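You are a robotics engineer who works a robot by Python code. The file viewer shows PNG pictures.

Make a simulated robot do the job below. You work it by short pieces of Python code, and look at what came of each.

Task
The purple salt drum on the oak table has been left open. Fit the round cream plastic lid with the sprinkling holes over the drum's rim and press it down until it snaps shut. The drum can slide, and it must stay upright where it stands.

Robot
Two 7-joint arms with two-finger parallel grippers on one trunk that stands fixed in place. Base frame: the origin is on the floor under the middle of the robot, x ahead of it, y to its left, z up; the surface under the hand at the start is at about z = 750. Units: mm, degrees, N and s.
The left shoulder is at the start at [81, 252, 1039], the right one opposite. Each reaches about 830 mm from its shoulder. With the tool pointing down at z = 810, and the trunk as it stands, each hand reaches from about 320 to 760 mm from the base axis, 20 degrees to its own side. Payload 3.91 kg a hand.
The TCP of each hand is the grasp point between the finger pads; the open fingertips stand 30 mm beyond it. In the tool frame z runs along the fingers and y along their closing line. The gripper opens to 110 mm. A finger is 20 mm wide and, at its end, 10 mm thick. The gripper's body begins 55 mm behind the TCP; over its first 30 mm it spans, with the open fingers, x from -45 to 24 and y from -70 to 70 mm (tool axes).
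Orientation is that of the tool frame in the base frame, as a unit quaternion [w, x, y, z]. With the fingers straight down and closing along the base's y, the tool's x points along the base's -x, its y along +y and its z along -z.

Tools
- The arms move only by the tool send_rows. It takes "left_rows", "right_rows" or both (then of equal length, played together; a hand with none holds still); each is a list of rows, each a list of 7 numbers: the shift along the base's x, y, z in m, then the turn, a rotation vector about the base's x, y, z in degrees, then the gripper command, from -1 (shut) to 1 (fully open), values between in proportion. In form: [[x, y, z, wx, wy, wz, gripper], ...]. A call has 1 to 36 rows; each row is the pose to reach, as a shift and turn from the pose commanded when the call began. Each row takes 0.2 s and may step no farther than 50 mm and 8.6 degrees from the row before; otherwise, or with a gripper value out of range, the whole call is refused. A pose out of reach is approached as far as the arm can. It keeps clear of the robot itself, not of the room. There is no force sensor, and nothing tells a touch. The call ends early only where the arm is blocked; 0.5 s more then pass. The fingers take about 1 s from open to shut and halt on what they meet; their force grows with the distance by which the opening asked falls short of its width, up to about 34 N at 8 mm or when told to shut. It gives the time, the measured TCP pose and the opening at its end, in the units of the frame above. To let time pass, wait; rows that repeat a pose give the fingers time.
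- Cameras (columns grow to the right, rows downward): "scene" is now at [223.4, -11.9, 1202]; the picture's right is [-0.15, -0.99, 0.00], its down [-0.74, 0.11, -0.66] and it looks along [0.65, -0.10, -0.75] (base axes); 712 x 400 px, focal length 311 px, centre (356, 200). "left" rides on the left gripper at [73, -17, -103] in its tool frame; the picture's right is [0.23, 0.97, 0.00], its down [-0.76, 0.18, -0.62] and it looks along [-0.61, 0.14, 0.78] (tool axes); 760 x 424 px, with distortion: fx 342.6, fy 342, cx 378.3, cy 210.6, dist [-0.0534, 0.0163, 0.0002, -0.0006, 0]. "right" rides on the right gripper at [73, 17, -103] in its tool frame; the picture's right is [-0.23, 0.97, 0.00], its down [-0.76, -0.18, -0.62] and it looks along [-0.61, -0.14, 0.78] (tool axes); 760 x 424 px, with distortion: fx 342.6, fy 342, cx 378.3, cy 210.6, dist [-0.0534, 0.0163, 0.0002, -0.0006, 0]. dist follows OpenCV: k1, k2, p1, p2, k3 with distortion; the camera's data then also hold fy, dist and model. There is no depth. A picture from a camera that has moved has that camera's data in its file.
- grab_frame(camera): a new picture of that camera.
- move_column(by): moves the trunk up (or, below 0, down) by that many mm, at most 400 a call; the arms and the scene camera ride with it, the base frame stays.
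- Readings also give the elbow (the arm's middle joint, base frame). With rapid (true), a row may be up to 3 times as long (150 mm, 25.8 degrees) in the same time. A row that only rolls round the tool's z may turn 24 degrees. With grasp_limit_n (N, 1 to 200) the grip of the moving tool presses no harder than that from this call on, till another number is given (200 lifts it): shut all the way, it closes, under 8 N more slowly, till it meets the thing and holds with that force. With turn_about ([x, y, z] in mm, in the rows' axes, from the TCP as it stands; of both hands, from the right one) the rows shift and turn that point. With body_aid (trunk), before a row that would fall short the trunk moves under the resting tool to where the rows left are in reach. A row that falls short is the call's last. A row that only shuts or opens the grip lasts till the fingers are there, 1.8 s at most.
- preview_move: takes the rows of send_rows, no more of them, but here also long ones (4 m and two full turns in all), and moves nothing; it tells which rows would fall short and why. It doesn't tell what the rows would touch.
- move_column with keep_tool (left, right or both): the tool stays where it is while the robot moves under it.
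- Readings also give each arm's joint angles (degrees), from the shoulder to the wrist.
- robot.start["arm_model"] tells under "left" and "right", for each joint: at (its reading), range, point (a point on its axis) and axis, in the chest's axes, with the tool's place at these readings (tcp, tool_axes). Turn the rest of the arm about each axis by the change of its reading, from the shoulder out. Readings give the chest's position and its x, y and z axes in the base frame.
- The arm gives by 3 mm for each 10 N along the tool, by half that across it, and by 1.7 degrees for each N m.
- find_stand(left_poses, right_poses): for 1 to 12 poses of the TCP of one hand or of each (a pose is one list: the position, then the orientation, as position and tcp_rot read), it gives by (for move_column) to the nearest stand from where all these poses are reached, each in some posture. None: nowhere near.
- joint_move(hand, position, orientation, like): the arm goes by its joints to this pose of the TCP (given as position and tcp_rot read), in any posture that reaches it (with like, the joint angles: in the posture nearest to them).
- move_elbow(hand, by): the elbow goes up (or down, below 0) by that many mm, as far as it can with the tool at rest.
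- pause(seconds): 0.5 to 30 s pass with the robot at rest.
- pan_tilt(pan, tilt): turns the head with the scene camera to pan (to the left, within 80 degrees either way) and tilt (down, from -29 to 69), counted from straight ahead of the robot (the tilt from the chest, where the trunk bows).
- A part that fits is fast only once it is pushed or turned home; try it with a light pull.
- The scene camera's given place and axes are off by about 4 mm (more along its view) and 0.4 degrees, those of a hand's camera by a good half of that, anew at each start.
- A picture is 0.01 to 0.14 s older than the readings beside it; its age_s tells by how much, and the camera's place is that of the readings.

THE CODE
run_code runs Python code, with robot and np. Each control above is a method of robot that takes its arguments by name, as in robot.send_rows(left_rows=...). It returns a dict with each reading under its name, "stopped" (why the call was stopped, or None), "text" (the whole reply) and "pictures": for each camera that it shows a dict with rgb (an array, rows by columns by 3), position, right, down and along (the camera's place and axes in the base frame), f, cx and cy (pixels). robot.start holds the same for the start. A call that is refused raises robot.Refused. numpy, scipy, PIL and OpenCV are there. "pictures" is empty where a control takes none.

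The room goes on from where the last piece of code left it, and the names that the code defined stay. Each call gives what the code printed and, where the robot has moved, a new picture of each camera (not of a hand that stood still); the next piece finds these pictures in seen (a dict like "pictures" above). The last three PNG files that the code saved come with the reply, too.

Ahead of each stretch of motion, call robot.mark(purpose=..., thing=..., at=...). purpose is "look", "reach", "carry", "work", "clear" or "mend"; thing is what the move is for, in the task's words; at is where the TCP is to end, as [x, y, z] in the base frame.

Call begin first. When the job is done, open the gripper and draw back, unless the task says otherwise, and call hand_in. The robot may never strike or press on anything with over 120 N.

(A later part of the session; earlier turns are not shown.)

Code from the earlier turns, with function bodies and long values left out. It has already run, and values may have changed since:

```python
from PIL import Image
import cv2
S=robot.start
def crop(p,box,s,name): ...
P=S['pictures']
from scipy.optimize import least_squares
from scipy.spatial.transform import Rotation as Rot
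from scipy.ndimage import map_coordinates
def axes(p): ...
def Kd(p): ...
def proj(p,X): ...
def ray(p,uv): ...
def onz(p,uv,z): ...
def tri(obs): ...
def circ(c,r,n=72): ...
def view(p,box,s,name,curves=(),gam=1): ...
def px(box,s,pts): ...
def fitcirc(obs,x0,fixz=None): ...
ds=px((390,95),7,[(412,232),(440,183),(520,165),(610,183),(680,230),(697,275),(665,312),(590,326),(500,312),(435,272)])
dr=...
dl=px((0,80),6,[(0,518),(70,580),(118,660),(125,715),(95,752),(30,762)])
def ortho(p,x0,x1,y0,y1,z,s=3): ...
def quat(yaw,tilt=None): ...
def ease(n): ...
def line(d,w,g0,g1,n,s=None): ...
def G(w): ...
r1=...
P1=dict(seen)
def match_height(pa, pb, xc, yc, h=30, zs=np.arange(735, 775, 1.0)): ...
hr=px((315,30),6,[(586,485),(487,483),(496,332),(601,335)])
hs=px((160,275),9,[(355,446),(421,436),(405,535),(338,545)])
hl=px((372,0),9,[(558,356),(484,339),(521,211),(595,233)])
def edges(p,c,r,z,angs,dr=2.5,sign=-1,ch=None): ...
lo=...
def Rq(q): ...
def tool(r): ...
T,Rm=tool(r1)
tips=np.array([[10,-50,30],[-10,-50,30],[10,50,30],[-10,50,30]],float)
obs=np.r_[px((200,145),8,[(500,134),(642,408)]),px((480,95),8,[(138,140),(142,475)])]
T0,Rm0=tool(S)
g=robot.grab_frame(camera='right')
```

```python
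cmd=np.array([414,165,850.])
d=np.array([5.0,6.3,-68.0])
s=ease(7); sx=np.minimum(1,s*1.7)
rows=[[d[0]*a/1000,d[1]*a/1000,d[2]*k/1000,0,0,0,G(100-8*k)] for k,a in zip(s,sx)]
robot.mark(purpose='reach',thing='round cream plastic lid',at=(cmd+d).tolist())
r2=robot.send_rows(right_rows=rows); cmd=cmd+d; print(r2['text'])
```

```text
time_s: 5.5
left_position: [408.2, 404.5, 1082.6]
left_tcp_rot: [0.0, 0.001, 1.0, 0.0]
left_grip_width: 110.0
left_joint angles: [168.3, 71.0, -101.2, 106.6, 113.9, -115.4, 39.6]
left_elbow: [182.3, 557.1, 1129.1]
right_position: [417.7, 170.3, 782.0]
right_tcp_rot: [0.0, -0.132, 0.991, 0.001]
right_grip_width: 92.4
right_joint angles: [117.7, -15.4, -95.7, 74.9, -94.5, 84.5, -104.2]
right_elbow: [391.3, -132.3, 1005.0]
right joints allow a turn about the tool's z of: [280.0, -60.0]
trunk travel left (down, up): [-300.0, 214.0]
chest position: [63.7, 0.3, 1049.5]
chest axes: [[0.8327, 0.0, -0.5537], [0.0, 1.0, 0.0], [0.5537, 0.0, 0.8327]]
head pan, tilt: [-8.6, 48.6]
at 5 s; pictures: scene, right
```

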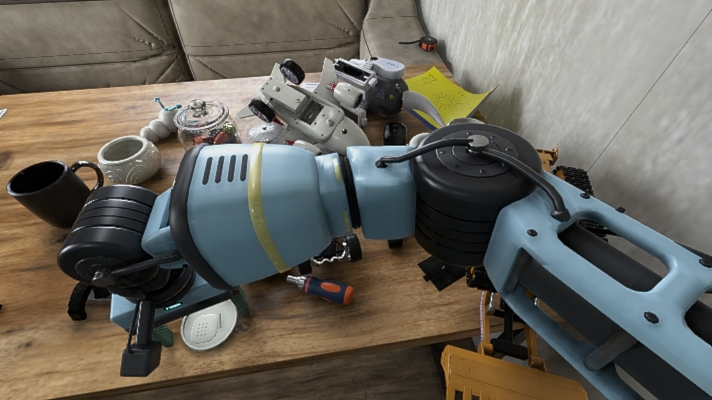

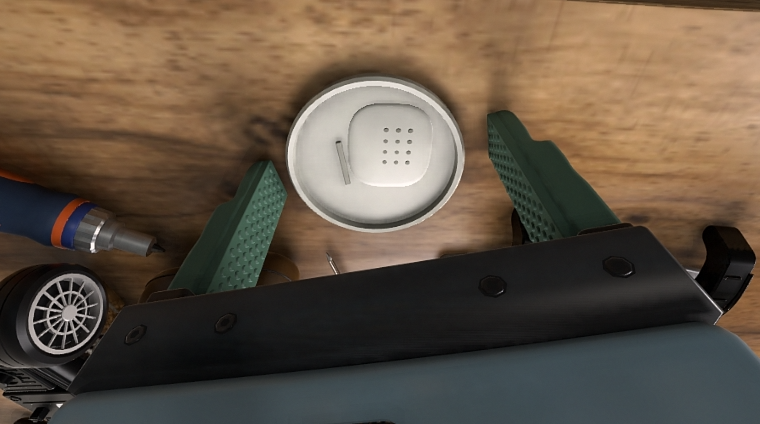

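```python
P2=dict(seen)
p=P2['right']; print(p['position'],p['along'])
crop(p,(255,60,515,250),4,'a.png')
def holes(p,approx):
    g=p['rgb'].astype(float).mean(2); out=[]
    for u,v in approx:
        for it in range(3):
            yy,xx=np.mgrid[-4:4.01:.25,-4:4.01:.25]; m=np.hypot(xx,yy)<3.8
            val=map_coordinates(g,[v+yy,u+xx],order=1); bg=np.median(val[(np.hypot(xx,yy)>3.2)&m])
            w=np.clip(bg-val,0,None)*m; w=np.minimum(w,0.5*w.max()); u+=(w*xx).sum()/w.sum(); v+=(w*yy).sum()/w.sum()
        out.append((u,v))
    return np.array(out)
h1=holes(P1['right'],hr); h2=holes(p,[(407,162),(384,162),(386,130),(411,131)])
print(h1,h2)
for i in range(4): print(tri([(P1['right'],h1[i]),(p,h2[i])]))
for xy in [(420,95),(400,250),(380,95),(370,240),(365,170)]:
    print(xy,match_height(P1['right'],p,*xy,h=12))
angs=np.arange(0,360,6)
for z in (754,757,760):
    out=[]
    for pp in (P1['right'],p):
        c=np.array([417.05+(760-z)*0.42,170.1]); e=edges(pp,c,37.2+(760-z)*0.2,z,np.r_[np.arange(-80,81,5)],dr=3)
        out.append(e)
    print(z,fitcirc([(P1['right'],out[0])],[410,160,765,35],z),fitcirc([(p,out[1])],[410,160,765,35],z))
```

```text
[341.4 169.  885.6] [ 0.6235  0.0226 -0.7815]
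[[412.21690982 110.42694373]
 [395.64716071 110.06287643]
 [397.26956314  84.84842786]
 [414.71531666  85.45764884]] [[406.88017839 162.02486768]
 [384.05619768 161.47249997]
 [385.74343127 129.35964054]
 [409.99113584 130.2521133 ]]
(array([411.94860811, 182.83766137, 765.0615087 ]), [array([0.6, 0. ]), array([-0.8, -0.1])])
(array([412.31612083, 173.5518256 , 764.44718031]), [array([0.7, 0.1]), array([-1. , -0.2])])
(array([397.65657923, 173.52523181, 765.5487044 ]), [array([0.8, 0.2]), array([-1. , -0.3])])
(array([397.30696213, 182.72862327, 766.52763205]), [array([0.5, 0. ]), array([-0.7, -0.1])])
(420, 95) (0.82, array([-2.5,  0.5]), array([415.5,  98.1, 756.6]), [array([1. , 1.1]), array([-1.4, -1.4])])
(400, 250) (0.73, array([-2., -2.]), array([394.1, 242.1, 763.4]), [array([-0.2,  0.2]), array([ 0.4, -0.3])])
(380, 95) (0.68, array([-1.5,  0.5]), array([378.3,  97. , 754. ]), [array([0.6, 1.2]), array([-0.9, -1.6])])
(370, 240) (0.29, array([7.5, 0.5]), array([374.7, 242.5, 745.2]), [array([ 2. , -7.1]), array([-3.3,  9.9])])
(365, 170) (0.9, array([ 1.5, 14. ]), array([347.2, 169.8, 866.6]), [array([ -2. , -12.6]), array([10.2, 49.9])])
754 (array([419.33, 170.14, 765.  ,  38.54]), np.float64(0.17)) (array([421.52, 170.53, 765.42,  39.29]), np.float64(0.13))
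757 (array([418.09, 170.  , 761.56,  37.95]), np.float64(0.16)) (array([419.65, 170.48, 771.86,  38.43]), np.float64(0.12))
760 (array([416.79, 169.82, 764.99,  37.42]), np.float64(0.15)) (array([417.84, 170.45, 958.16,  37.52]), np.float64(0.12))
at 5 s; pictures: a.png
```

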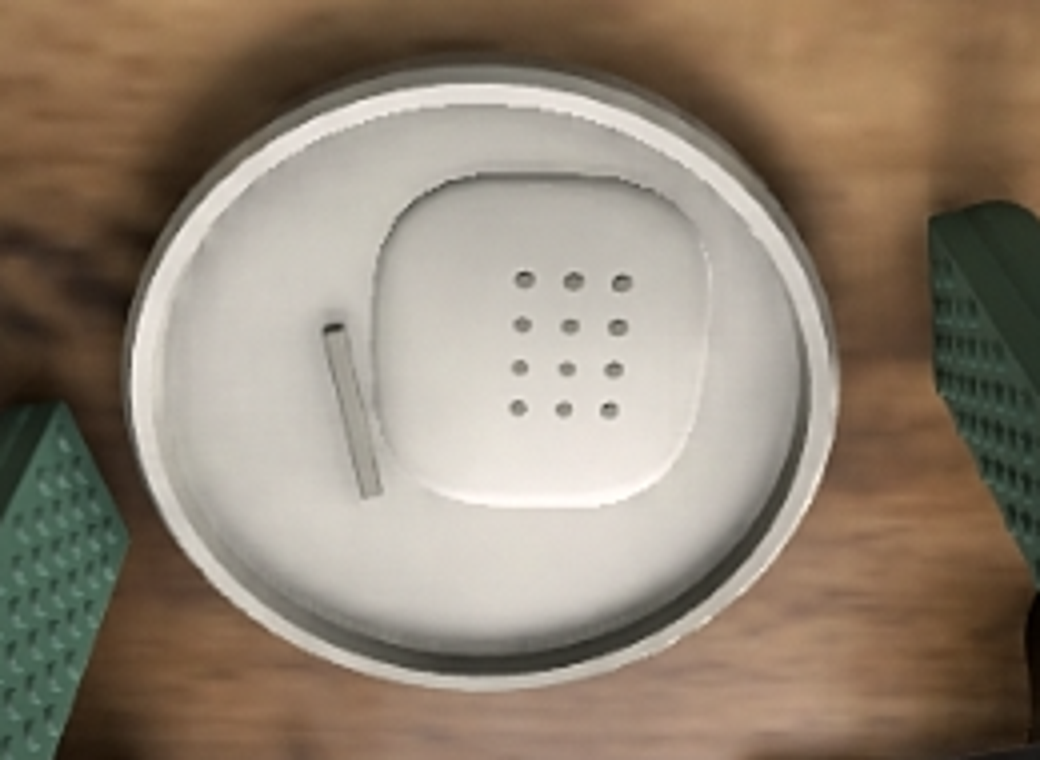

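```python
import copy
pics={'s0':P['scene'],'l0':P['left'],'r0':P['right'],'l1':P1['left'],'r1':P1['right'],'r2':P2['right']}
def gray(p):
    if '_g' not in p: p['_g']=np.log(cv2.cvtColor(p['rgb'],cv2.COLOR_RGB2GRAY).astype(np.float32)+10)
    return p['_g']
def patch(p,xc,yc,z,hh,st=.5):
    xs=xc+np.arange(-hh,hh+.01,st); ys=yc+np.arange(-hh,hh+.01,st); X,Y=np.meshgrid(xs,ys,indexing='ij')
    uv=proj(p,np.c_[X.ravel(),Y.ravel(),np.full(X.size,z)]).reshape(X.shape+(2,)).astype(np.float32)
    H,W=p['rgb'].shape[:2]
    if uv[...,0].min()<1 or uv[...,1].min()<1 or uv[...,0].max()>W-2 or uv[...,1].max()>H-2: return None,None
    g=cv2.remap(gray(p),uv[...,0],uv[...,1],cv2.INTER_CUBIC); c=cv2.remap(p['rgb'],uv[...,0],uv[...,1],cv2.INTER_LINEAR).astype(float)
    wood=((c[...,0]>c[...,1]*1.1)&(c[...,1]>c[...,2]*1.1)&(c[...,0]>35)).mean()
    return cv2.GaussianBlur(g,(0,0),1.5)-cv2.GaussianBlur(g,(0,0),8),wood
def tmatch(pa,pb,xc,yc,h=14,m=7):
    A,wa=patch(pa,xc,yc,750,h+m);B,wb=patch(pb,xc,yc,750,h)
    if A is None or B is None or wa<.97 or wb<.99: return None
    M=cv2.matchTemplate(A,B,cv2.TM_CCOEFF_NORMED); i,j=np.unravel_index(M.argmax(),M.shape)
    if M.max()<.78 or min(i,j)<2 or max(i,j)>M.shape[0]-3: return None
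    g=np.array([M[i+1,j]-M[i-1,j],M[i,j+1]-M[i,j-1]])/2
    Hh=np.array([[M[i+1,j]+M[i-1,j]-2*M[i,j],(M[i+1,j+1]+M[i-1,j-1]-M[i+1,j-1]-M[i-1,j+1])/4],[0,M[i,j+1]+M[i,j-1]-2*M[i,j]]]);Hh[1,0]=Hh[0,1]
    if np.linalg.eigvalsh(-Hh).min()<0.006: return None
    o=-np.linalg.solve(Hh,g)
    if np.abs(o).max()>1.5: return None
    sh=(np.array([i,j])+o-2*m)*.5
    return proj(pa,[xc+sh[0],yc+sh[1],750])[0],proj(pb,[xc,yc,750])[0]
M=[]
for a_,b_ in [('s0','l0'),('s0','r0'),('s0','r1'),('l0','r1'),('l0','l1'),('r1','r2'),('s0','r2'),('l0','r2'),('l0','r0'),('s0','l1'),('l1','r1')]:
    k=0
    for xc in range(350,800,22):
        for yc in range(-380,560,22):
            if 'r2' in (a_,b_) or 'r1' in (a_,b_):
                if xc>520 or yc<-100 or yc>380: continue
            m=tmatch(pics[a_],pics[b_],xc,yc)
            if m is not None: M.append((a_,b_,m[0],m[1]));k+=1
    print(a_,b_,k)
crop(P['right'],(225,145,305,225),8,'a.png');crop(P2['right'],(225,145,305,225),8,'b.png')
w=Image.new('RGB',(1280,640))
for i,pp in enumerate((P['right'],P2['right'])): w.paste(Image.fromarray(pp['rgb']).crop((470,95,550,175)).resize((640,640),Image.BICUBIC),(640*i,0))
w.save('c.png')
```

```text
s0 l0 51
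s0 r0 2
s0 r1 26
l0 r1 17
l0 l1 61
r1 r2 9
s0 r2 11
l0 r2 7
l0 r0 0
s0 l1 13
l1 r1 1
at 5 s; pictures: a.png, b.png, c.png
```

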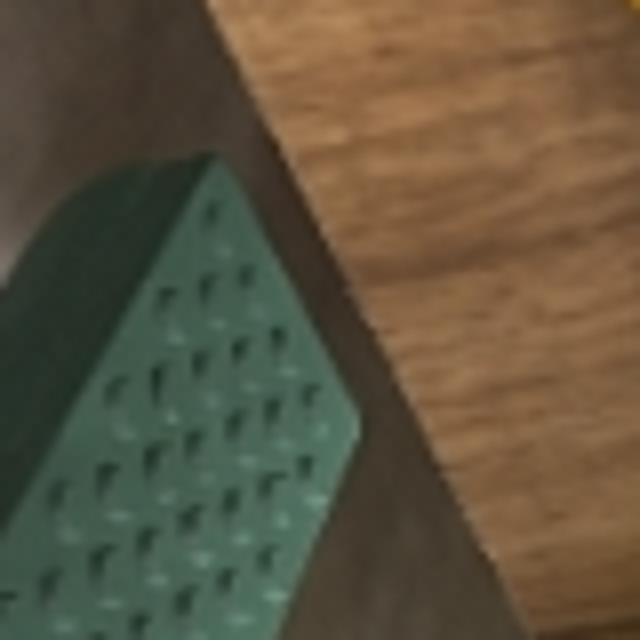

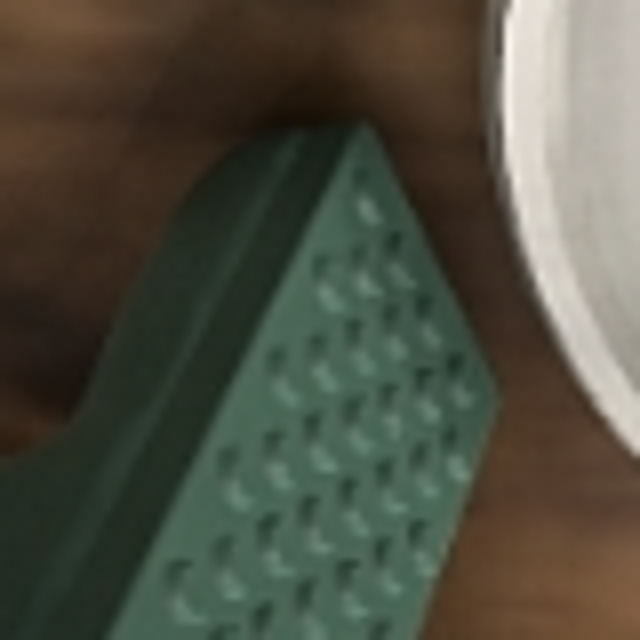

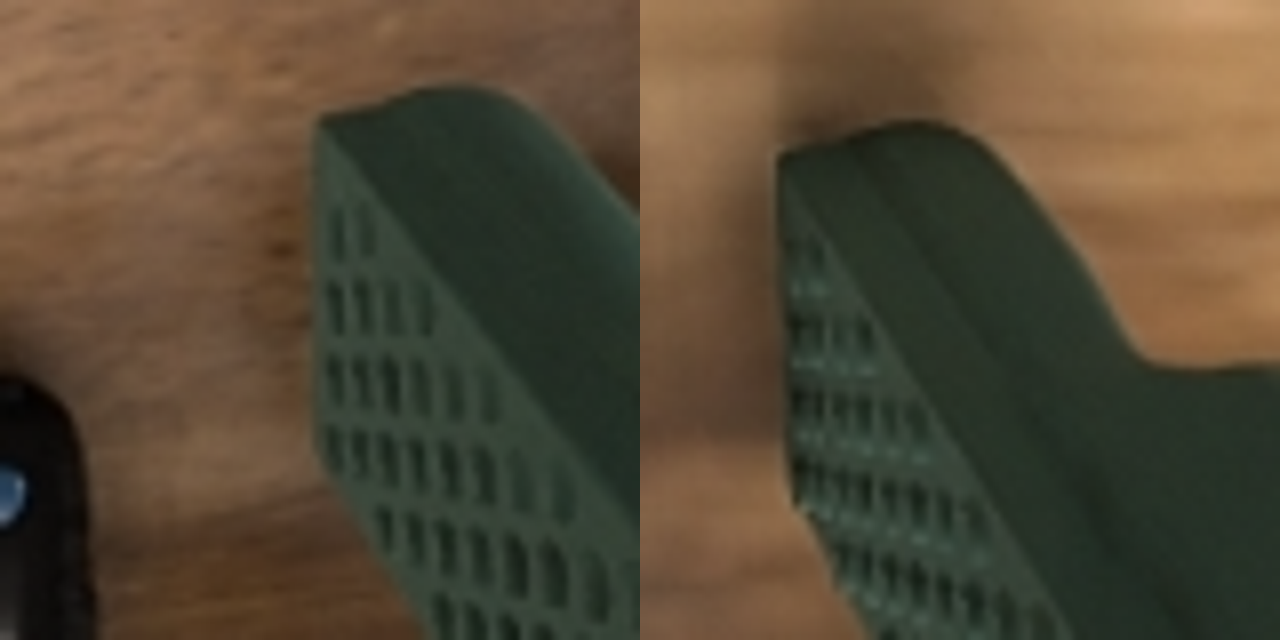

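```python
c13,s13,c38,s38=np.cos(np.radians(13)),np.sin(np.radians(13)),np.cos(np.radians(38.5)),np.sin(np.radians(38.5))
An=np.array([[-s13,c13,0],[-c38*c13,-c38*s13,-s38],[-s38*c13,-s38*s13,c38]]); Cn=np.array([73,17,-103.])
def adj(p,dt,dw):
    A=axes(p); U,_,Vt=np.linalg.svd(A); A=U@Vt
    A2=Rot.from_rotvec(np.radians(dw)).as_matrix()@A
    q={k:p[k] for k in ('f','cx','cy','fy','dist','rgb') if k in p}
    q.update(position=p['position']+dt@A,right=A2[0],down=A2[1],along=A2[2]); return q
toolcam=dict(P['right']); toolcam.update(position=Cn,right=An[0],down=An[1],along=An[2])
tipobs=[(110.,np.r_[px((225,145),8,[(218,152),(362,425)]),px((470,95),8,[(315,120),(315,455)])]),
        (100.,obs),
        (92.4,np.r_[px((225,145),8,[(367,121),(499,395)]),px((470,95),8,[(778-640,156),(790-640,495)])])]
hob={'s0':hs,'l0':hl,'r1':h1,'r2':h2}
names=list(pics); 
from collections import defaultdict
Mg=defaultdict(list)
for a_,b_,ua,ub in M: Mg[(a_,b_)].append((ua,ub))
Mg={k:(np.array([x[0] for x in v]),np.array([x[1] for x in v])) for k,v in Mg.items()}
def unpack(x):
    mt={'s':x[0:6],'l':x[6:12],'r':x[12:18]}; C={}
    for i,nm in enumerate(names):
        e=mt[nm[0]]+x[18+6*i:24+6*i]; C[nm]=adj(pics[nm],e[:3],e[3:])
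    k=18+6*len(names); return mt,C,x[k],x[k+1:k+13].reshape(4,3),x[k+13:k+16]
def res(x):
    mt,C,zt,H,tp=unpack(x); o=[]
    o+=list(mt['s']/np.array([2.5,2.5,4,.3,.3,.3]));o+=list(mt['l']/np.array([1.5,1.5,2.5,.2,.2,.2]));o+=list(mt['r']/np.array([1.5,1.5,2.5,.2,.2,.2]))
    for i in range(len(names)): o+=list(x[18+6*i:24+6*i]/np.array([.7,.7,.7,.1,.1,.1]))
    for (a_,b_),(ua,ub) in Mg.items():
        e=(onz(C[a_],ua,zt)-onz(C[b_],ub,zt))[:,:2].ravel()/0.5; o+=list(e/np.sqrt(1+(e/2)**2))
    for nm,uv in hob.items(): o+=list((proj(C[nm],H)-uv).ravel()/(0.15 if nm[0]=='r' else 0.3))
    tc=adj(toolcam,mt['r'][:3],mt['r'][3:])
    for w,uv in tipobs:
        X=np.array([[tp[0],-w/2-tp[1],tp[2]],[-tp[0],-w/2-tp[1],tp[2]],[tp[0],w/2+tp[1],tp[2]],[-tp[0],w/2+tp[1],tp[2]]])
        o+=list((proj(tc,X)-uv).ravel()/0.5)
    o+=[(tp[0]-10)/1,tp[1]/0.5,(tp[2]-30)/1.0]
    return np.array(o)
x0=np.r_[np.zeros(18+6*len(names)),750,[414,183,757,414,173,757,399,173,757,399,183,757],10,0,30]
sol=least_squares(res,x0); mt,C,zt,H,tp=unpack(sol.x)
print('rms',np.sqrt((sol.fun**2).mean())); print({k:v.round(2) for k,v in mt.items()}); print('table',zt,'\n',H.round(2),tp)
cov=np.linalg.inv(sol.jac.T@sol.jac); k=18+6*len(names); print('sd table',np.sqrt(cov[k,k]))
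tc=adj(toolcam,mt['r'][:3],mt['r'][3:]); print('cam in tool',tc['position'])
for nm in C: print(nm,C[nm]['position'].round(1),sol.x[18+6*names.index(nm):24+6*names.index(nm)].round(2))
print('tip above table',C['r2']['position'][2]-(tp[2]-tc['position'][2])-zt)
e1=edges(P1['right'],[416.8,169.8],37.4,760,np.arange(-80,81,5),dr=3); e2=edges(P2['right'],[417.8,170.4],37.5,760,np.arange(-80,81,5),dr=3)
print(fitcirc([(C['r1'],e1),(C['r2'],e2)],[417,170,760,37]))
```

```text
rms 0.32701209347494753
{'s': array([ 0.24, -1.52,  1.57,  0.02, -0.13, -0.15]), 'l': array([ 2.33, -0.31,  5.53,  0.11, -0.16,  0.11]), 'r': array([-0.37, -0.31,  0.95,  0.03,  0.  ,  0.07])}
table 749.9847097114232 
 [[417.02 183.27 754.42]
 [417.2  173.35 754.24]
 [402.02 173.36 754.38]
 [402.11 183.33 754.22]] [ 9.73212374  0.62088238 29.10051897]
sd table 1.2739771108436675
cam in tool [  72.74803365   16.55766851 -102.06311397]
s0 [ 225.6  -12.5 1201.9] [ 0.02 -0.12  0.05  0.   -0.01 -0.02]
l0 [ 346.2  100.6 1181. ] [ 0.39 -0.2   0.09 -0.   -0.04  0.03]
r0 [ 512.3 -234.9 1134.9] [ 0.03  0.07 -0.    0.01 -0.01 -0.01]
l1 [ 337.8  390.  1181. ] [ 0.12  0.14  0.35  0.03 -0.   -0.  ]
r1 [337.9 160.1 951.5] [-0.11  0.8  -0.63  0.04 -0.02  0.02]
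r2 [341.3 168.2 884. ] [-0.41 -0.84  0.22 -0.05  0.05 -0.01]
tip above table 2.818642492708591
(array([419.56, 169.54, 755.27,  38.4 ]), np.float64(0.16))
at 5 s; pictures: none, as the robot has not moved
```

```python
def intool(p):
    q=dict(tc); q['rgb']=p['rgb']; return q
t2=intool(P2['right'])
for z in (23,25,27): print(z,fitcirc([(t2,e2)],[0,0,25,38],z))
# full ring: near-side top edge and bottom edge
for z in (25,):
    c,_=fitcirc([(t2,e2)],[0,0,25,38],z)
    view(t2,(255,60,515,250),4,'a.png',[(circ([c[0],c[1],z],c[3]),'red'),(circ([c[0],c[1],z+7],c[3]),'cyan')])
    g=t2['rgb'].astype(float)[...,2]
    for a in (0,13,25):
        zs=np.arange(z-4,z+14,1.); X=np.c_[np.full(len(zs),c[0]+c[3]*np.cos(np.radians(a))),np.full(len(zs),c[1]+c[3]*np.sin(np.radians(a))),zs]; uv=proj(t2,X)
        print(a,dict(zip(zs.tolist(),map_coordinates(g,[uv[:,1],uv[:,0]],order=1).round().tolist())))
```

```text
23 (array([-0.81, -1.89, 25.  , 37.36]), np.float64(0.14))
25 (array([-1.99, -2.19, 25.  , 37.96]), np.float64(0.14))
27 (array([-3.16, -2.48, 24.67, 38.56]), np.float64(0.14))
0 {21.0: 197.0, 22.0: 140.0, 23.0: 90.0, 24.0: 95.0, 25.0: 96.0, 26.0: 97.0, 27.0: 76.0, 28.0: 57.0, 29.0: 46.0, 30.0: 44.0, 31.0: 39.0, 32.0: 34.0, 33.0: 33.0, 34.0: 34.0, 35.0: 36.0, 36.0: 40.0, 37.0: 42.0, 38.0: 44.0}
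13 {21.0: 214.0, 22.0: 121.0, 23.0: 105.0, 24.0: 106.0, 25.0: 110.0, 26.0: 100.0, 27.0: 76.0, 28.0: 52.0, 29.0: 50.0, 30.0: 47.0, 31.0: 40.0, 32.0: 33.0, 33.0: 30.0, 34.0: 34.0, 35.0: 39.0, 36.0: 43.0, 37.0: 46.0, 38.0: 48.0}
25 {21.0: 202.0, 22.0: 145.0, 23.0: 110.0, 24.0: 114.0, 25.0: 114.0, 26.0: 112.0, 27.0: 81.0, 28.0: 60.0, 29.0: 52.0, 30.0: 49.0, 31.0: 47.0, 32.0: 46.0, 33.0: 45.0, 34.0: 47.0, 35.0: 49.0, 36.0: 49.0, 37.0: 50.0, 38.0: 49.0}
at 5 s; pictures: a.png
```

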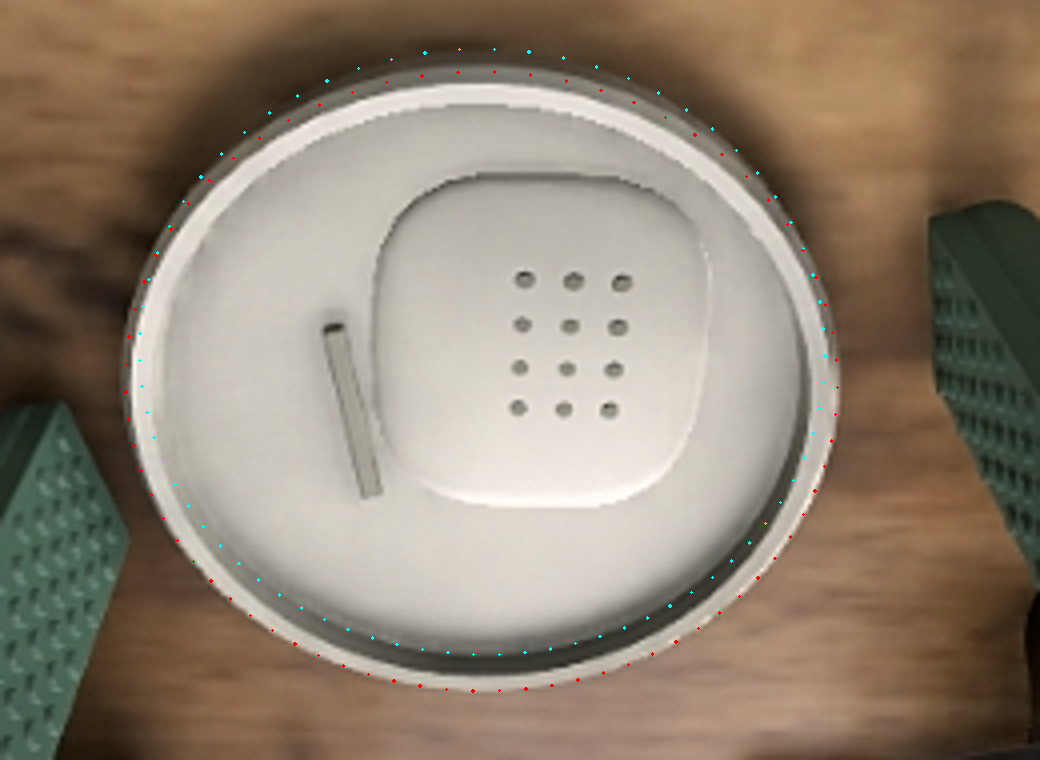

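```python
d=np.array([2.5,-1.2,-2.0])
rows=[[*(d*0.7/1000),0,0,0,G(89)],[*(d/1000),0,0,0,G(85)],[*(d/1000),0,0,0,-1]]
robot.mark(purpose='reach',thing='round cream plastic lid',at=(cmd+d).tolist())
r3=robot.send_rows(right_rows=rows,grasp_limit_n=22); cmd=cmd+d; print(r3['text'])
```

```text
time_s: 6.8
left_position: [408.2, 404.5, 1082.6]
left_tcp_rot: [0.0, 0.001, 1.0, 0.0]
left_grip_width: 110.0
left_joint angles: [168.3, 71.0, -101.2, 106.6, 113.9, -115.4, 39.6]
left_elbow: [182.3, 557.1, 1129.1]
right_position: [420.7, 170.4, 780.3]
right_tcp_rot: [-0.001, -0.131, 0.991, 0.0]
right_grip_width: 76.2
right_joint angles: [117.5, -15.3, -95.8, 74.4, -94.5, 84.4, -104.8]
right_elbow: [390.0, -137.1, 1002.9]
right joints allow a turn about the tool's z of: [280.0, -60.0]
trunk travel left (down, up): [-300.0, 214.0]
chest position: [63.7, 0.3, 1049.5]
chest axes: [[0.8327, 0.0, -0.5537], [0.0, 1.0, 0.0], [0.5537, 0.0, 0.8327]]
head pan, tilt: [-8.6, 48.6]
at 7 s; pictures: scene, right
```

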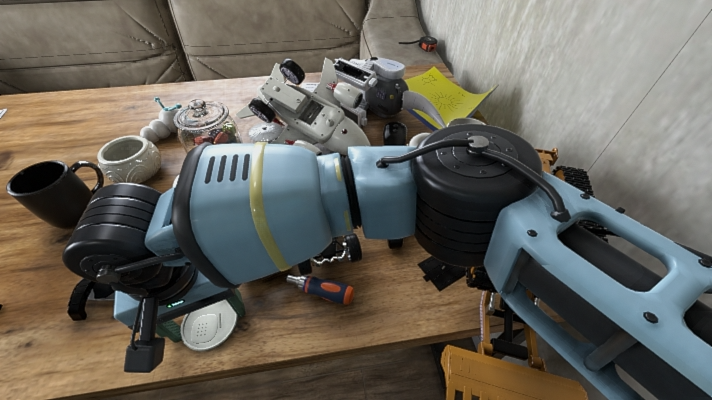

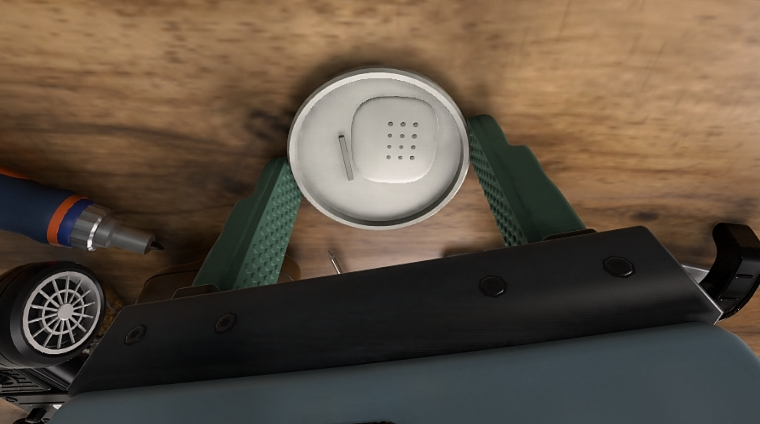

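```python
P3=dict(seen)
print(fitcirc([(C['s0'],ds),(C['r0'],dr)],[640,-275,870,35]))
print(fitcirc([(C['s0'],ds),(C['r0'],dr),(C['l0'],dl)],[640,-275,870,35]))
c,_=fitcirc([(C['s0'],ds),(C['r0'],dr)],[640,-275,870,35])
view(C['r0'],(310,85,425,195),8,'a.png',[(circ(c[:3],c[3]),'red'),(circ(c[:3],c[3]+2),'cyan')])
view(C['s0'],(435,108,500,210),9,'b.png',[(circ(c[:3],c[3]),'red'),(circ(c[:3],c[3]+2),'cyan'),(circ([c[0],c[1],750],c[3]+2),'lime')])
view(C['l0'],(0,90,110,220),7,'c.png',[(circ(c[:3],c[3]),'red'),(circ(c[:3],c[3]+2),'cyan'),(circ([c[0],c[1],750],c[3]+2),'lime')])
a=px((440,110),6,[(305,172),(240,262),(358,218)]);b=px((130,0),4,[(768,500),(945,170),(728,345)])
for i in range(3): print(tri([(C['s0'],a[i]),(C['r0'],b[i])]))
```

```text
(array([ 642.16, -275.79,  876.06,   34.12]), np.float64(0.57))
(array([ 642.15, -275.81,  875.99,   34.21]), np.float64(0.75))
(array([ 618.65261168, -307.98977491,  870.49178371]), [array([-0., -0.]), array([-0., -0.])])
(array([ 560.53530539, -255.40363747,  892.46360267]), [array([-0.4, -0.1]), array([-0.8, -0.4])])
(array([ 582.70795162, -301.98048088,  883.09778112]), [array([-0.1, -0. ]), array([-0.2, -0.1])])
at 7 s; pictures: a.png, b.png, c.png
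```

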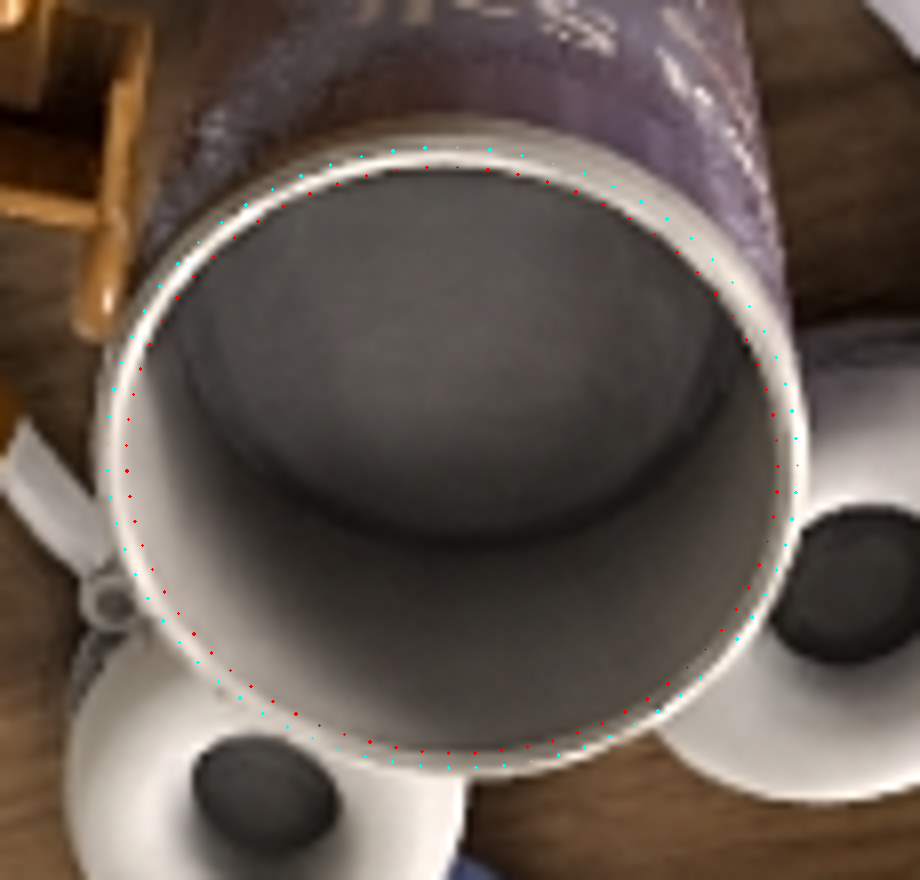

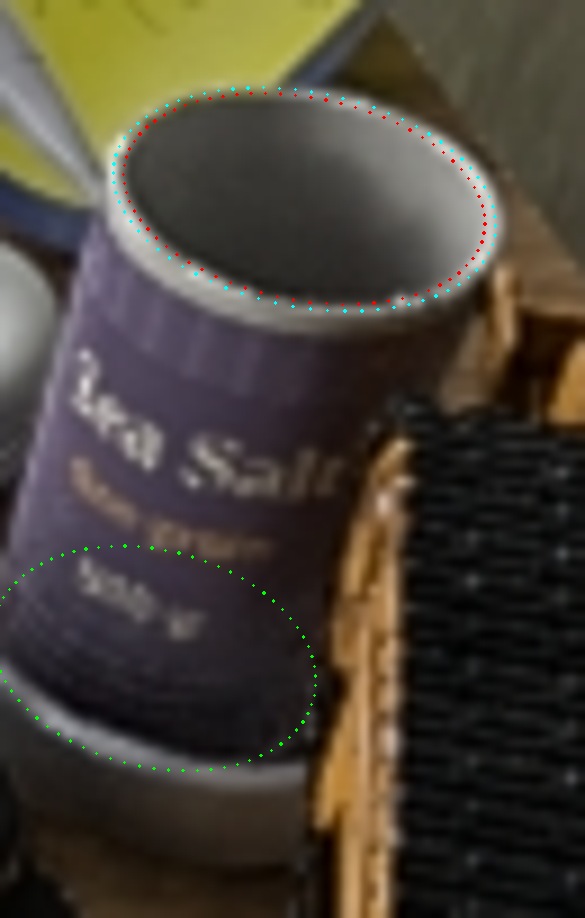

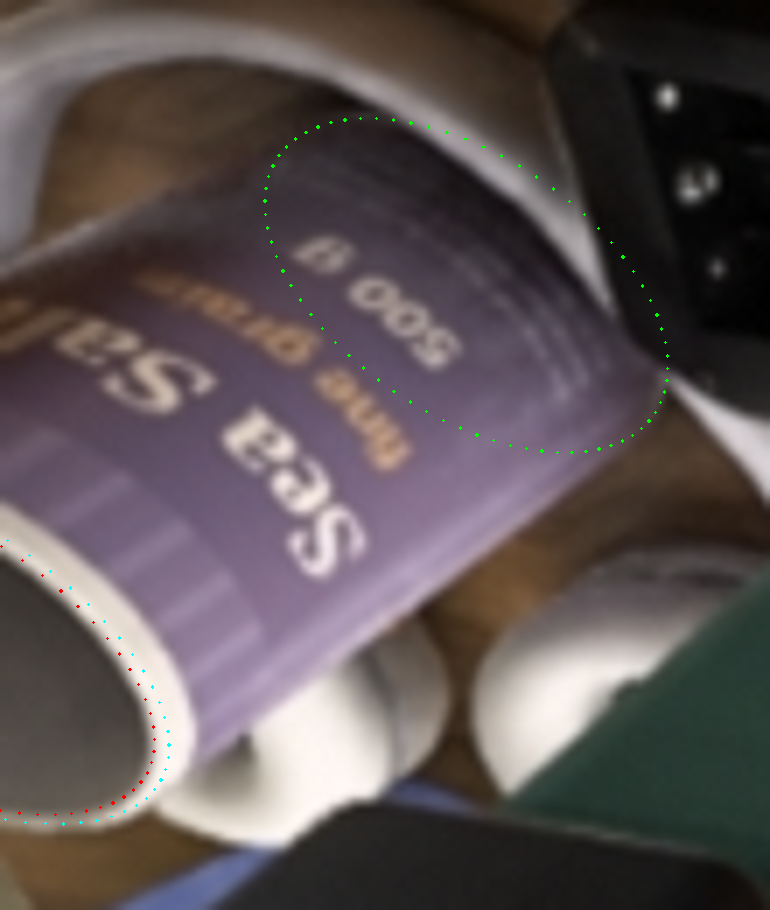

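```python
def bez(Pts,n,s=None):
    Pts=np.array(Pts,float); t=np.linspace(0,1,400)[:,None]
    B=(1-t)**3*Pts[0]+3*(1-t)**2*t*Pts[1]+3*(1-t)*t**2*Pts[2]+t**3*Pts[3]
    L=np.r_[0,np.cumsum(np.linalg.norm(np.diff(B,axis=0),axis=1))]; s=ease(n) if s is None else s
    return np.stack([np.interp(s*L[-1],L,B[:,i]) for i in range(3)],1)
goal=np.array([642.5,-275.5,975.])
n=21; t=np.arange(1,n+1)/n; s=0.15*t+0.85*(1-np.cos(np.pi*t))/2
path=bez([cmd,cmd+[0,0,190],[565,-120,1005],goal],n,s)
print(path.round(0)); print(np.linalg.norm(np.diff(np.r_[[cmd],path],axis=0),axis=1).max())
rows=[[*((q-cmd)/1000),0,0,0,-1] for q in path]
r=robot.preview_move(right_rows=rows+[[*((goal-[0,0,90]-cmd)/1000),0,0,0,-1]]); print(r['text'])
if 'every row' in r['text']:
    robot.mark(purpose='carry',thing='round cream plastic lid',at=goal.tolist())
    r4=robot.send_rows(right_rows=rows); cmd=goal.copy(); print(r4['text'])
```

```text
[[ 422.  170.  787.]
 [ 422.  169.  800.]
 [ 424.  166.  817.]
 [ 427.  159.  839.]
 [ 433.  147.  863.]
 [ 442.  129.  888.]
 [ 454.  105.  911.]
 [ 468.   75.  930.]
 [ 485.   42.  947.]
 [ 502.    7.  960.]
 [ 520.  -30.  969.]
 [ 539.  -66.  977.]
 [ 556. -102.  981.]
 [ 573. -136.  984.]
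 [ 589. -168.  984.]
 [ 603. -197.  984.]
 [ 616. -221.  982.]
 [ 626. -242.  980.]
 [ 634. -258.  978.]
 [ 639. -269.  976.]
 [ 642. -276.  975.]]
41.968211462094814
every row is in reach
time_s: 11.5
left_position: [408.2, 404.5, 1082.6]
left_tcp_rot: [0.0, 0.001, 1.0, 0.0]
left_grip_width: 110.0
left_joint angles: [168.5, 70.9, -100.9, 106.4, 114.1, -115.6, 39.6]
left_elbow: [180.3, 559.4, 1128.2]
right_position: [642.6, -274.4, 976.5]
right_tcp_rot: [-0.001, -0.131, 0.991, 0.0]
right_grip_width: 76.2
right_joint angles: [134.2, 32.4, -85.2, 63.1, -86.7, 103.3, -163.5]
right_elbow: [372.8, -405.7, 1093.5]
right joints allow a turn about the tool's z of: [330.0, 0.0]
trunk travel left (down, up): [-300.0, 214.0]
chest position: [64.5, 0.4, 1047.0]
chest axes: [[0.8316, 0.0, -0.5553], [0.0, 1.0, 0.0], [0.5553, 0.0, 0.8316]]
head pan, tilt: [-8.6, 48.6]
at 11 s; pictures: scene, right
```

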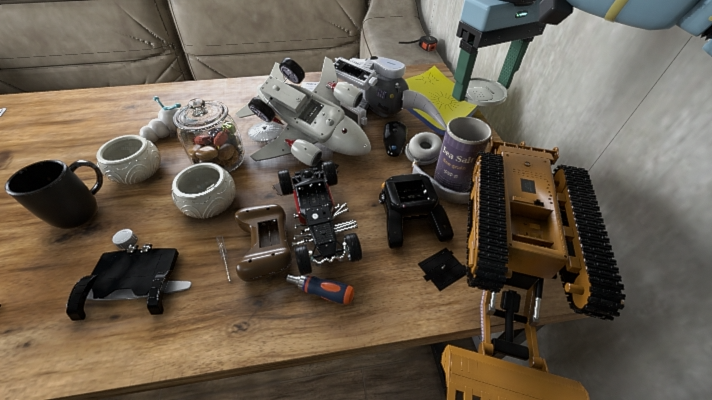

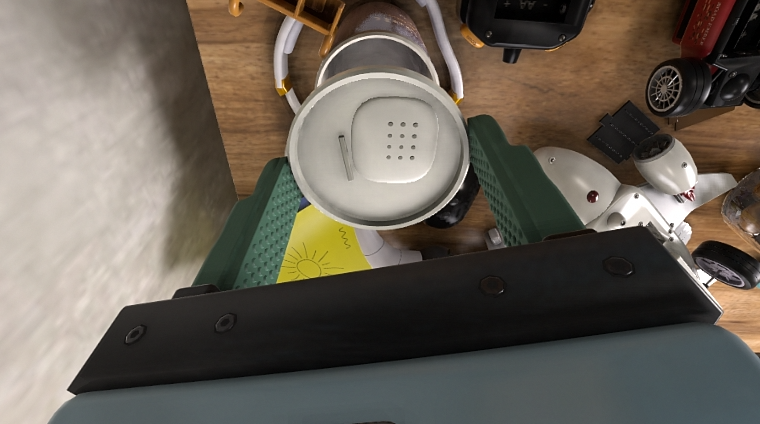

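```python
P4=dict(seen); t4=intool(P4['right']); t3=intool(P3['right'])
print(P4['right']['position'],P4['right']['along'],P4['scene']['position'])
ap=[(412,158),(388,157),(390,124),(416,125)]
print(holes(t3,ap),holes(t4,ap))
crop(P4['right'],(275,0,485,240),5,'a.png')
crop(P4['scene'],(435,60,535,170),9,'b.png')
```

```text
[ 567.4 -277.3 1079. ] [ 0.6231  0.0209 -0.7818] [ 224.   -11.9 1199.7]
[[411.65262908 157.15228106]
 [388.05645696 156.55930295]
 [390.06282499 123.38325236]
 [415.15062132 124.21841642]] [[411.59393914 157.22820052]
 [388.18080527 156.66936111]
 [390.09970712 123.42016678]
 [414.99259528 124.36883426]]
at 11 s; pictures: a.png, b.png
```

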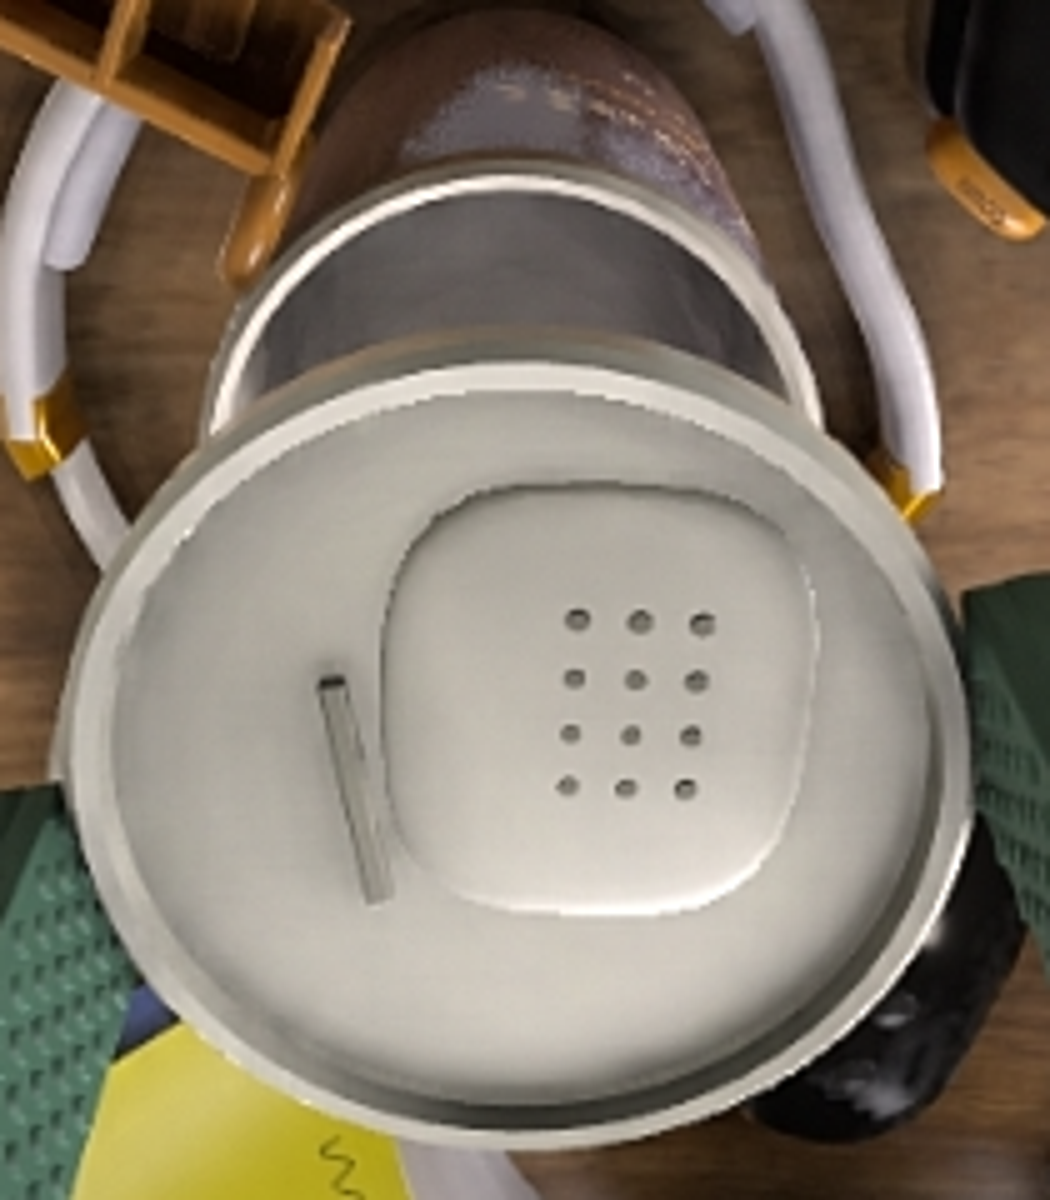

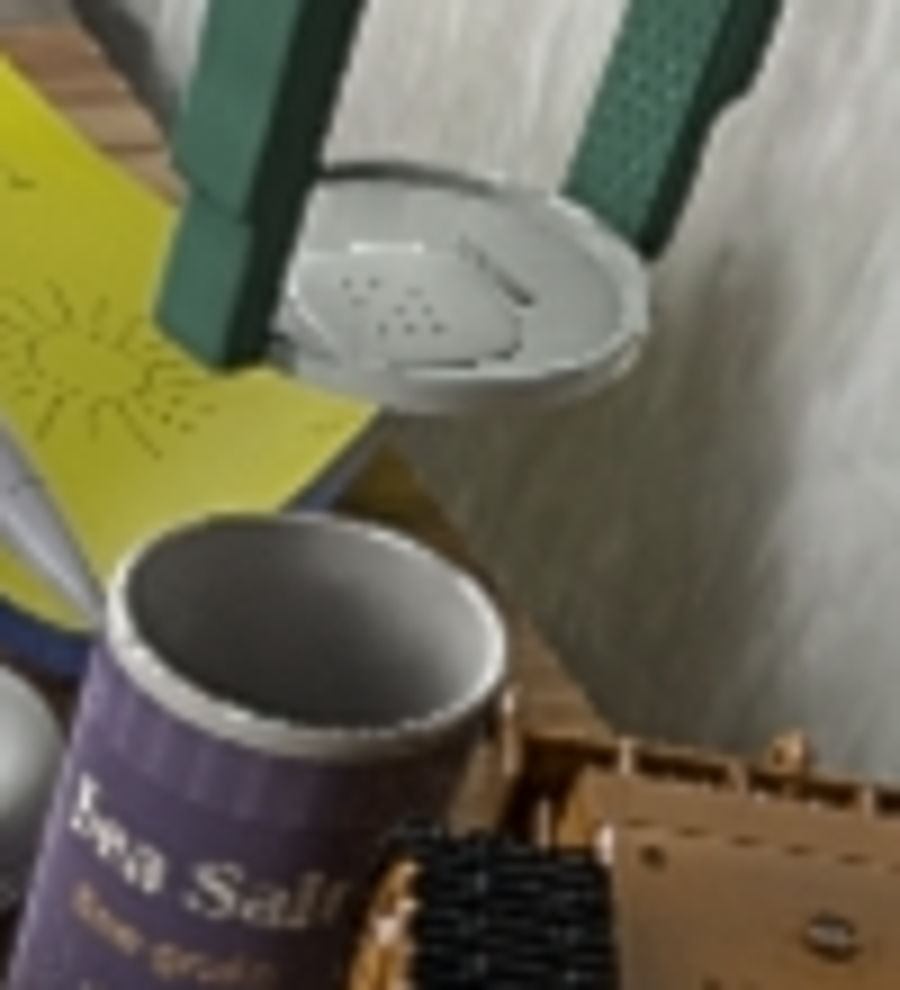

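```python
pics['r4']=P4['right']; pics['s4']=P4['scene']; names=list(pics)
for a_,b_ in [('r0','r4'),('s0','r4'),('s0','s4'),('s4','r4'),('s0','r0')]:
    k=0
    for xc in range(350,900,14 if 'r' in a_+b_ else 30):
        for yc in range(-420,400 if b_=='s4' else 0,14 if 'r' in a_+b_ else 30):
            m=tmatch(pics[a_],pics[b_],xc,yc,h=(10 if 'r' in a_+b_ else 14),m=5)
            if m is not None: M.append((a_,b_,m[0],m[1]));k+=1
    print(a_,b_,k)
Mg=defaultdict(list)
for a_,b_,ua,ub in M: Mg[(a_,b_)].append((ua,ub))
Mg={k:(np.array([x[0] for x in v]),np.array([x[1] for x in v])) for k,v in Mg.items()}
# rim inner edge (near side, bright rim vs dark inside)
c0=[642.2,-275.8]
C['r4']=adj(pics['r4'],mt['r'][:3],mt['r'][3:]); C['s4']=adj(pics['s4'],mt['s'][:3],mt['s'][3:])
rin0=edges(C['r0'],c0,34.1,876,np.r_[np.arange(-30,231,5)],dr=1.6,sign=1)
rin4=edges(C['r4'],c0,34.1,876,np.arange(135,241,4),dr=2.2,sign=1)
view(C['r4'],(305,15,455,105),7,'a.png',[(onz(C['r4'],rin4,876),'red'),(circ([*c0,876],34.1),'cyan')])
view(C['r0'],(310,85,425,195),8,'b.png',[(onz(C['r0'],rin0,876),'red')])
print(fitcirc([(C['r0'],rin0)],[640,-275,876,34],876),fitcirc([(C['r4'],rin4)],[640,-275,876,34],876))
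print(fitcirc([(C['r0'],rin0),(C['r4'],rin4)],[640,-275,876,34]))
```

```text
r0 r4 62
s0 r4 18
s0 s4 58
s4 r4 16
s0 r0 14
(array([ 642.62, -275.39,  880.37,   34.7 ]), np.float64(0.5)) (array([ 643.14, -275.97,  876.  ,   34.54]), np.float64(0.06))
(array([ 644.51, -275.96,  872.26,   35.18]), np.float64(0.42))
at 11 s; pictures: a.png, b.png
```

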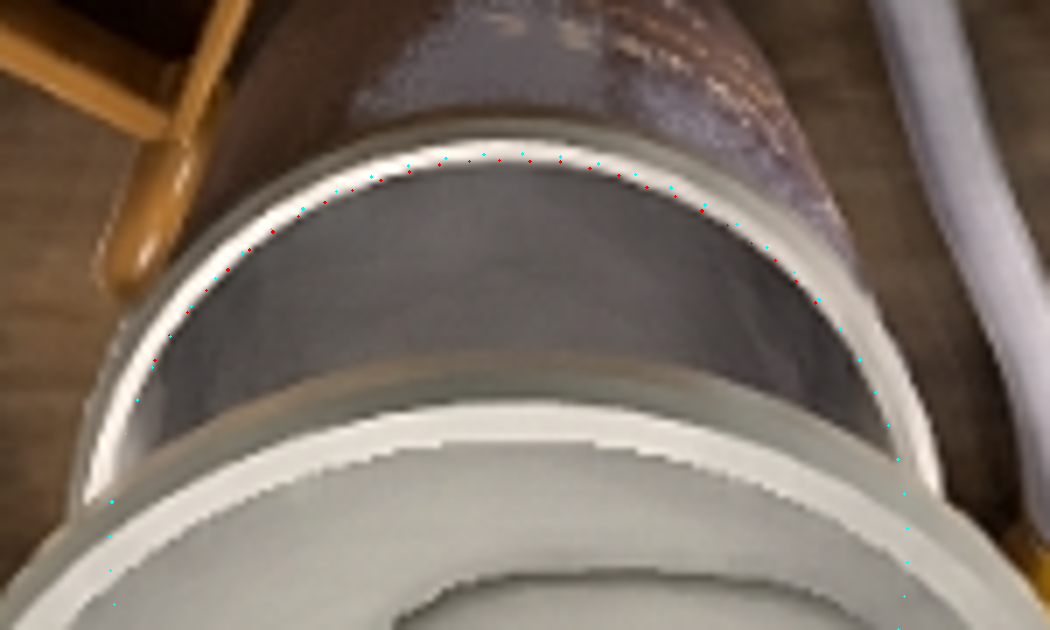

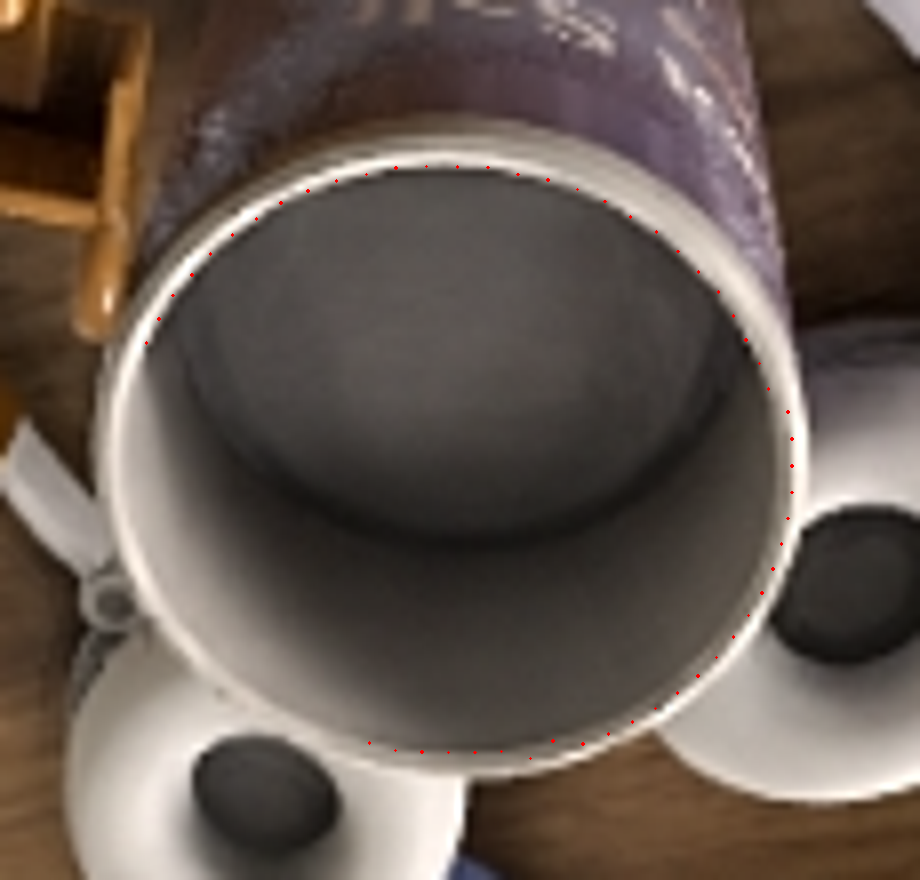

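```python
rin0=edges(C['r0'],c0,34.1,876,np.r_[np.arange(-30,1,5),np.arange(15,46,5),np.arange(105,231,5)],dr=1.3,sign=1)
rins=edges(C['s0'],c0,34.1,876,np.r_[np.arange(70,200,8)],dr=2,sign=1)
rins4=edges(C['s4'],c0,34.1,876,np.r_[np.arange(70,200,8)],dr=2,sign=1)
rimobs={'r0':(rin0,.25),'r4':(rin4,.2),'s0':(rins,.9),'s4':(rins4,.9)}
def res2(x):
    o=list(res(x[:-4])); mt,C,zt,H,tp=unpack(x[:-4]); c=x[-4:]
    for nm,(uv,sg) in rimobs.items():
        X=onz(C[nm],uv,c[2]); e=(np.hypot(X[:,0]-c[0],X[:,1]-c[1])-c[3])/sg; o+=list(e/np.sqrt(1+(e/2)**2))
    o.append((zt-750)/1.0)
    return np.array(o)
x0=np.r_[np.zeros(18+6*len(names)),750,H.ravel(),tp,642.5,-275.8,876,34.3]
sol=least_squares(res2,x0); mt,C,zt,H,tp=unpack(sol.x[:-4]); rim=sol.x[-4:]
cov=np.linalg.inv(sol.jac.T@sol.jac)
print('rms',np.sqrt((sol.fun**2).mean()),'rim',rim.round(2),np.sqrt(np.diag(cov))[-4:].round(2),'table',zt,tp); print({k:v.round(2) for k,v in mt.items()}); print(H.round(2))
tc=adj(toolcam,mt['r'][:3],mt['r'][3:])
def toolpose(Cw):
    R=axes(Cw).T@axes(tc); return Cw['position']-R@tc['position'],R
for nm in ('r0','r1','r2','r4'):
    T,R=toolpose(C[nm]); print(nm,T.round(1),R[:,2].round(4))
T4,R4=toolpose(C['r4']); rt=(rim[:3]-T4)@R4; print('rim in tool',rt.round(2))
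t4=intool(P4['right']); t3=intool(P3['right'])
# lid ring, outer top edge
def ring(t,z=23,c=(0.5,0)):
    eo=edges(t,c,37.3,z,np.r_[np.arange(-50,51,5),np.arange(130,246,5)],dr=1.6,sign=-1)
    return eo
eo=ring(t3); 
for z in (21,22,23,24,25): print(z,fitcirc([(t3,eo)],[0,0,23,37],z))
eb=edges(t4,(0.5,0),38,30,np.arange(-40,56,4),dr=1.2,sign=-1,ch=t4['rgb'].astype(float)[...,0]-0.5*t4['rgb'].astype(float)[...,2])
for z in (28,29,30,31): print('bottom',z,fitcirc([(t4,eb)],[0,0,23,37],z))
view(t4,(275,50,485,240),5,'a.png',[(onz(t4,eo,23),'red'),(onz(t4,eb,30),'cyan')])
```

```text
rms 0.3587637362302806 rim [ 642.2  -276.16  876.3    34.29] [0.71 0.52 0.85 0.1 ] table 749.9765800466004 [ 9.71755638  0.58359671 29.14925261]
{'s': array([ 0.48, -1.51,  1.24, -0.01, -0.13, -0.17]), 'l': array([ 2.44, -0.3 ,  5.24,  0.15, -0.16,  0.11]), 'r': array([-0.25, -0.17,  1.14, -0.05,  0.05,  0.09])}
[[417.13 183.36 754.39]
 [417.3  173.43 754.22]
 [402.11 173.45 754.36]
 [402.21 183.42 754.2 ]]
r0 [ 585.4 -251.8 1033.3] [ 2.e-03 -8.e-04 -1.e+00]
r1 [412.3 162.9 849.6] [-0.0011  0.0036 -1.    ]
r2 [415.9 171.1 782.2] [ 0.0011  0.0011 -1.    ]
r4 [ 642.2 -274.9  975.1] [-5.e-04 -7.e-04 -1.e+00]
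rim in tool [ 0.28 -1.14 98.82]
21 (array([ 1.76,  0.45, 23.  , 36.91]), np.float64(0.22))
22 (array([ 1.19,  0.32, 22.36, 37.21]), np.float64(0.22))
23 (array([ 0.61,  0.19, 21.65, 37.51]), np.float64(0.22))
24 (array([ 0.04,  0.06, 23.  , 37.81]), np.float64(0.22))
25 (array([-0.54, -0.07, 22.87, 38.11]), np.float64(0.23))
bottom 28 (array([ 1.74,  0.42, 26.61, 37.65]), np.float64(0.41))
bottom 29 (array([ 1.19,  0.3 , 23.  , 37.94]), np.float64(0.41))
bottom 30 (array([ 0.65,  0.17, 25.71, 38.23]), np.float64(0.42))
bottom 31 (array([1.000e-01, 5.000e-02, 6.654e+01, 3.852e+01]), np.float64(0.42))
at 11 s; pictures: a.png
```

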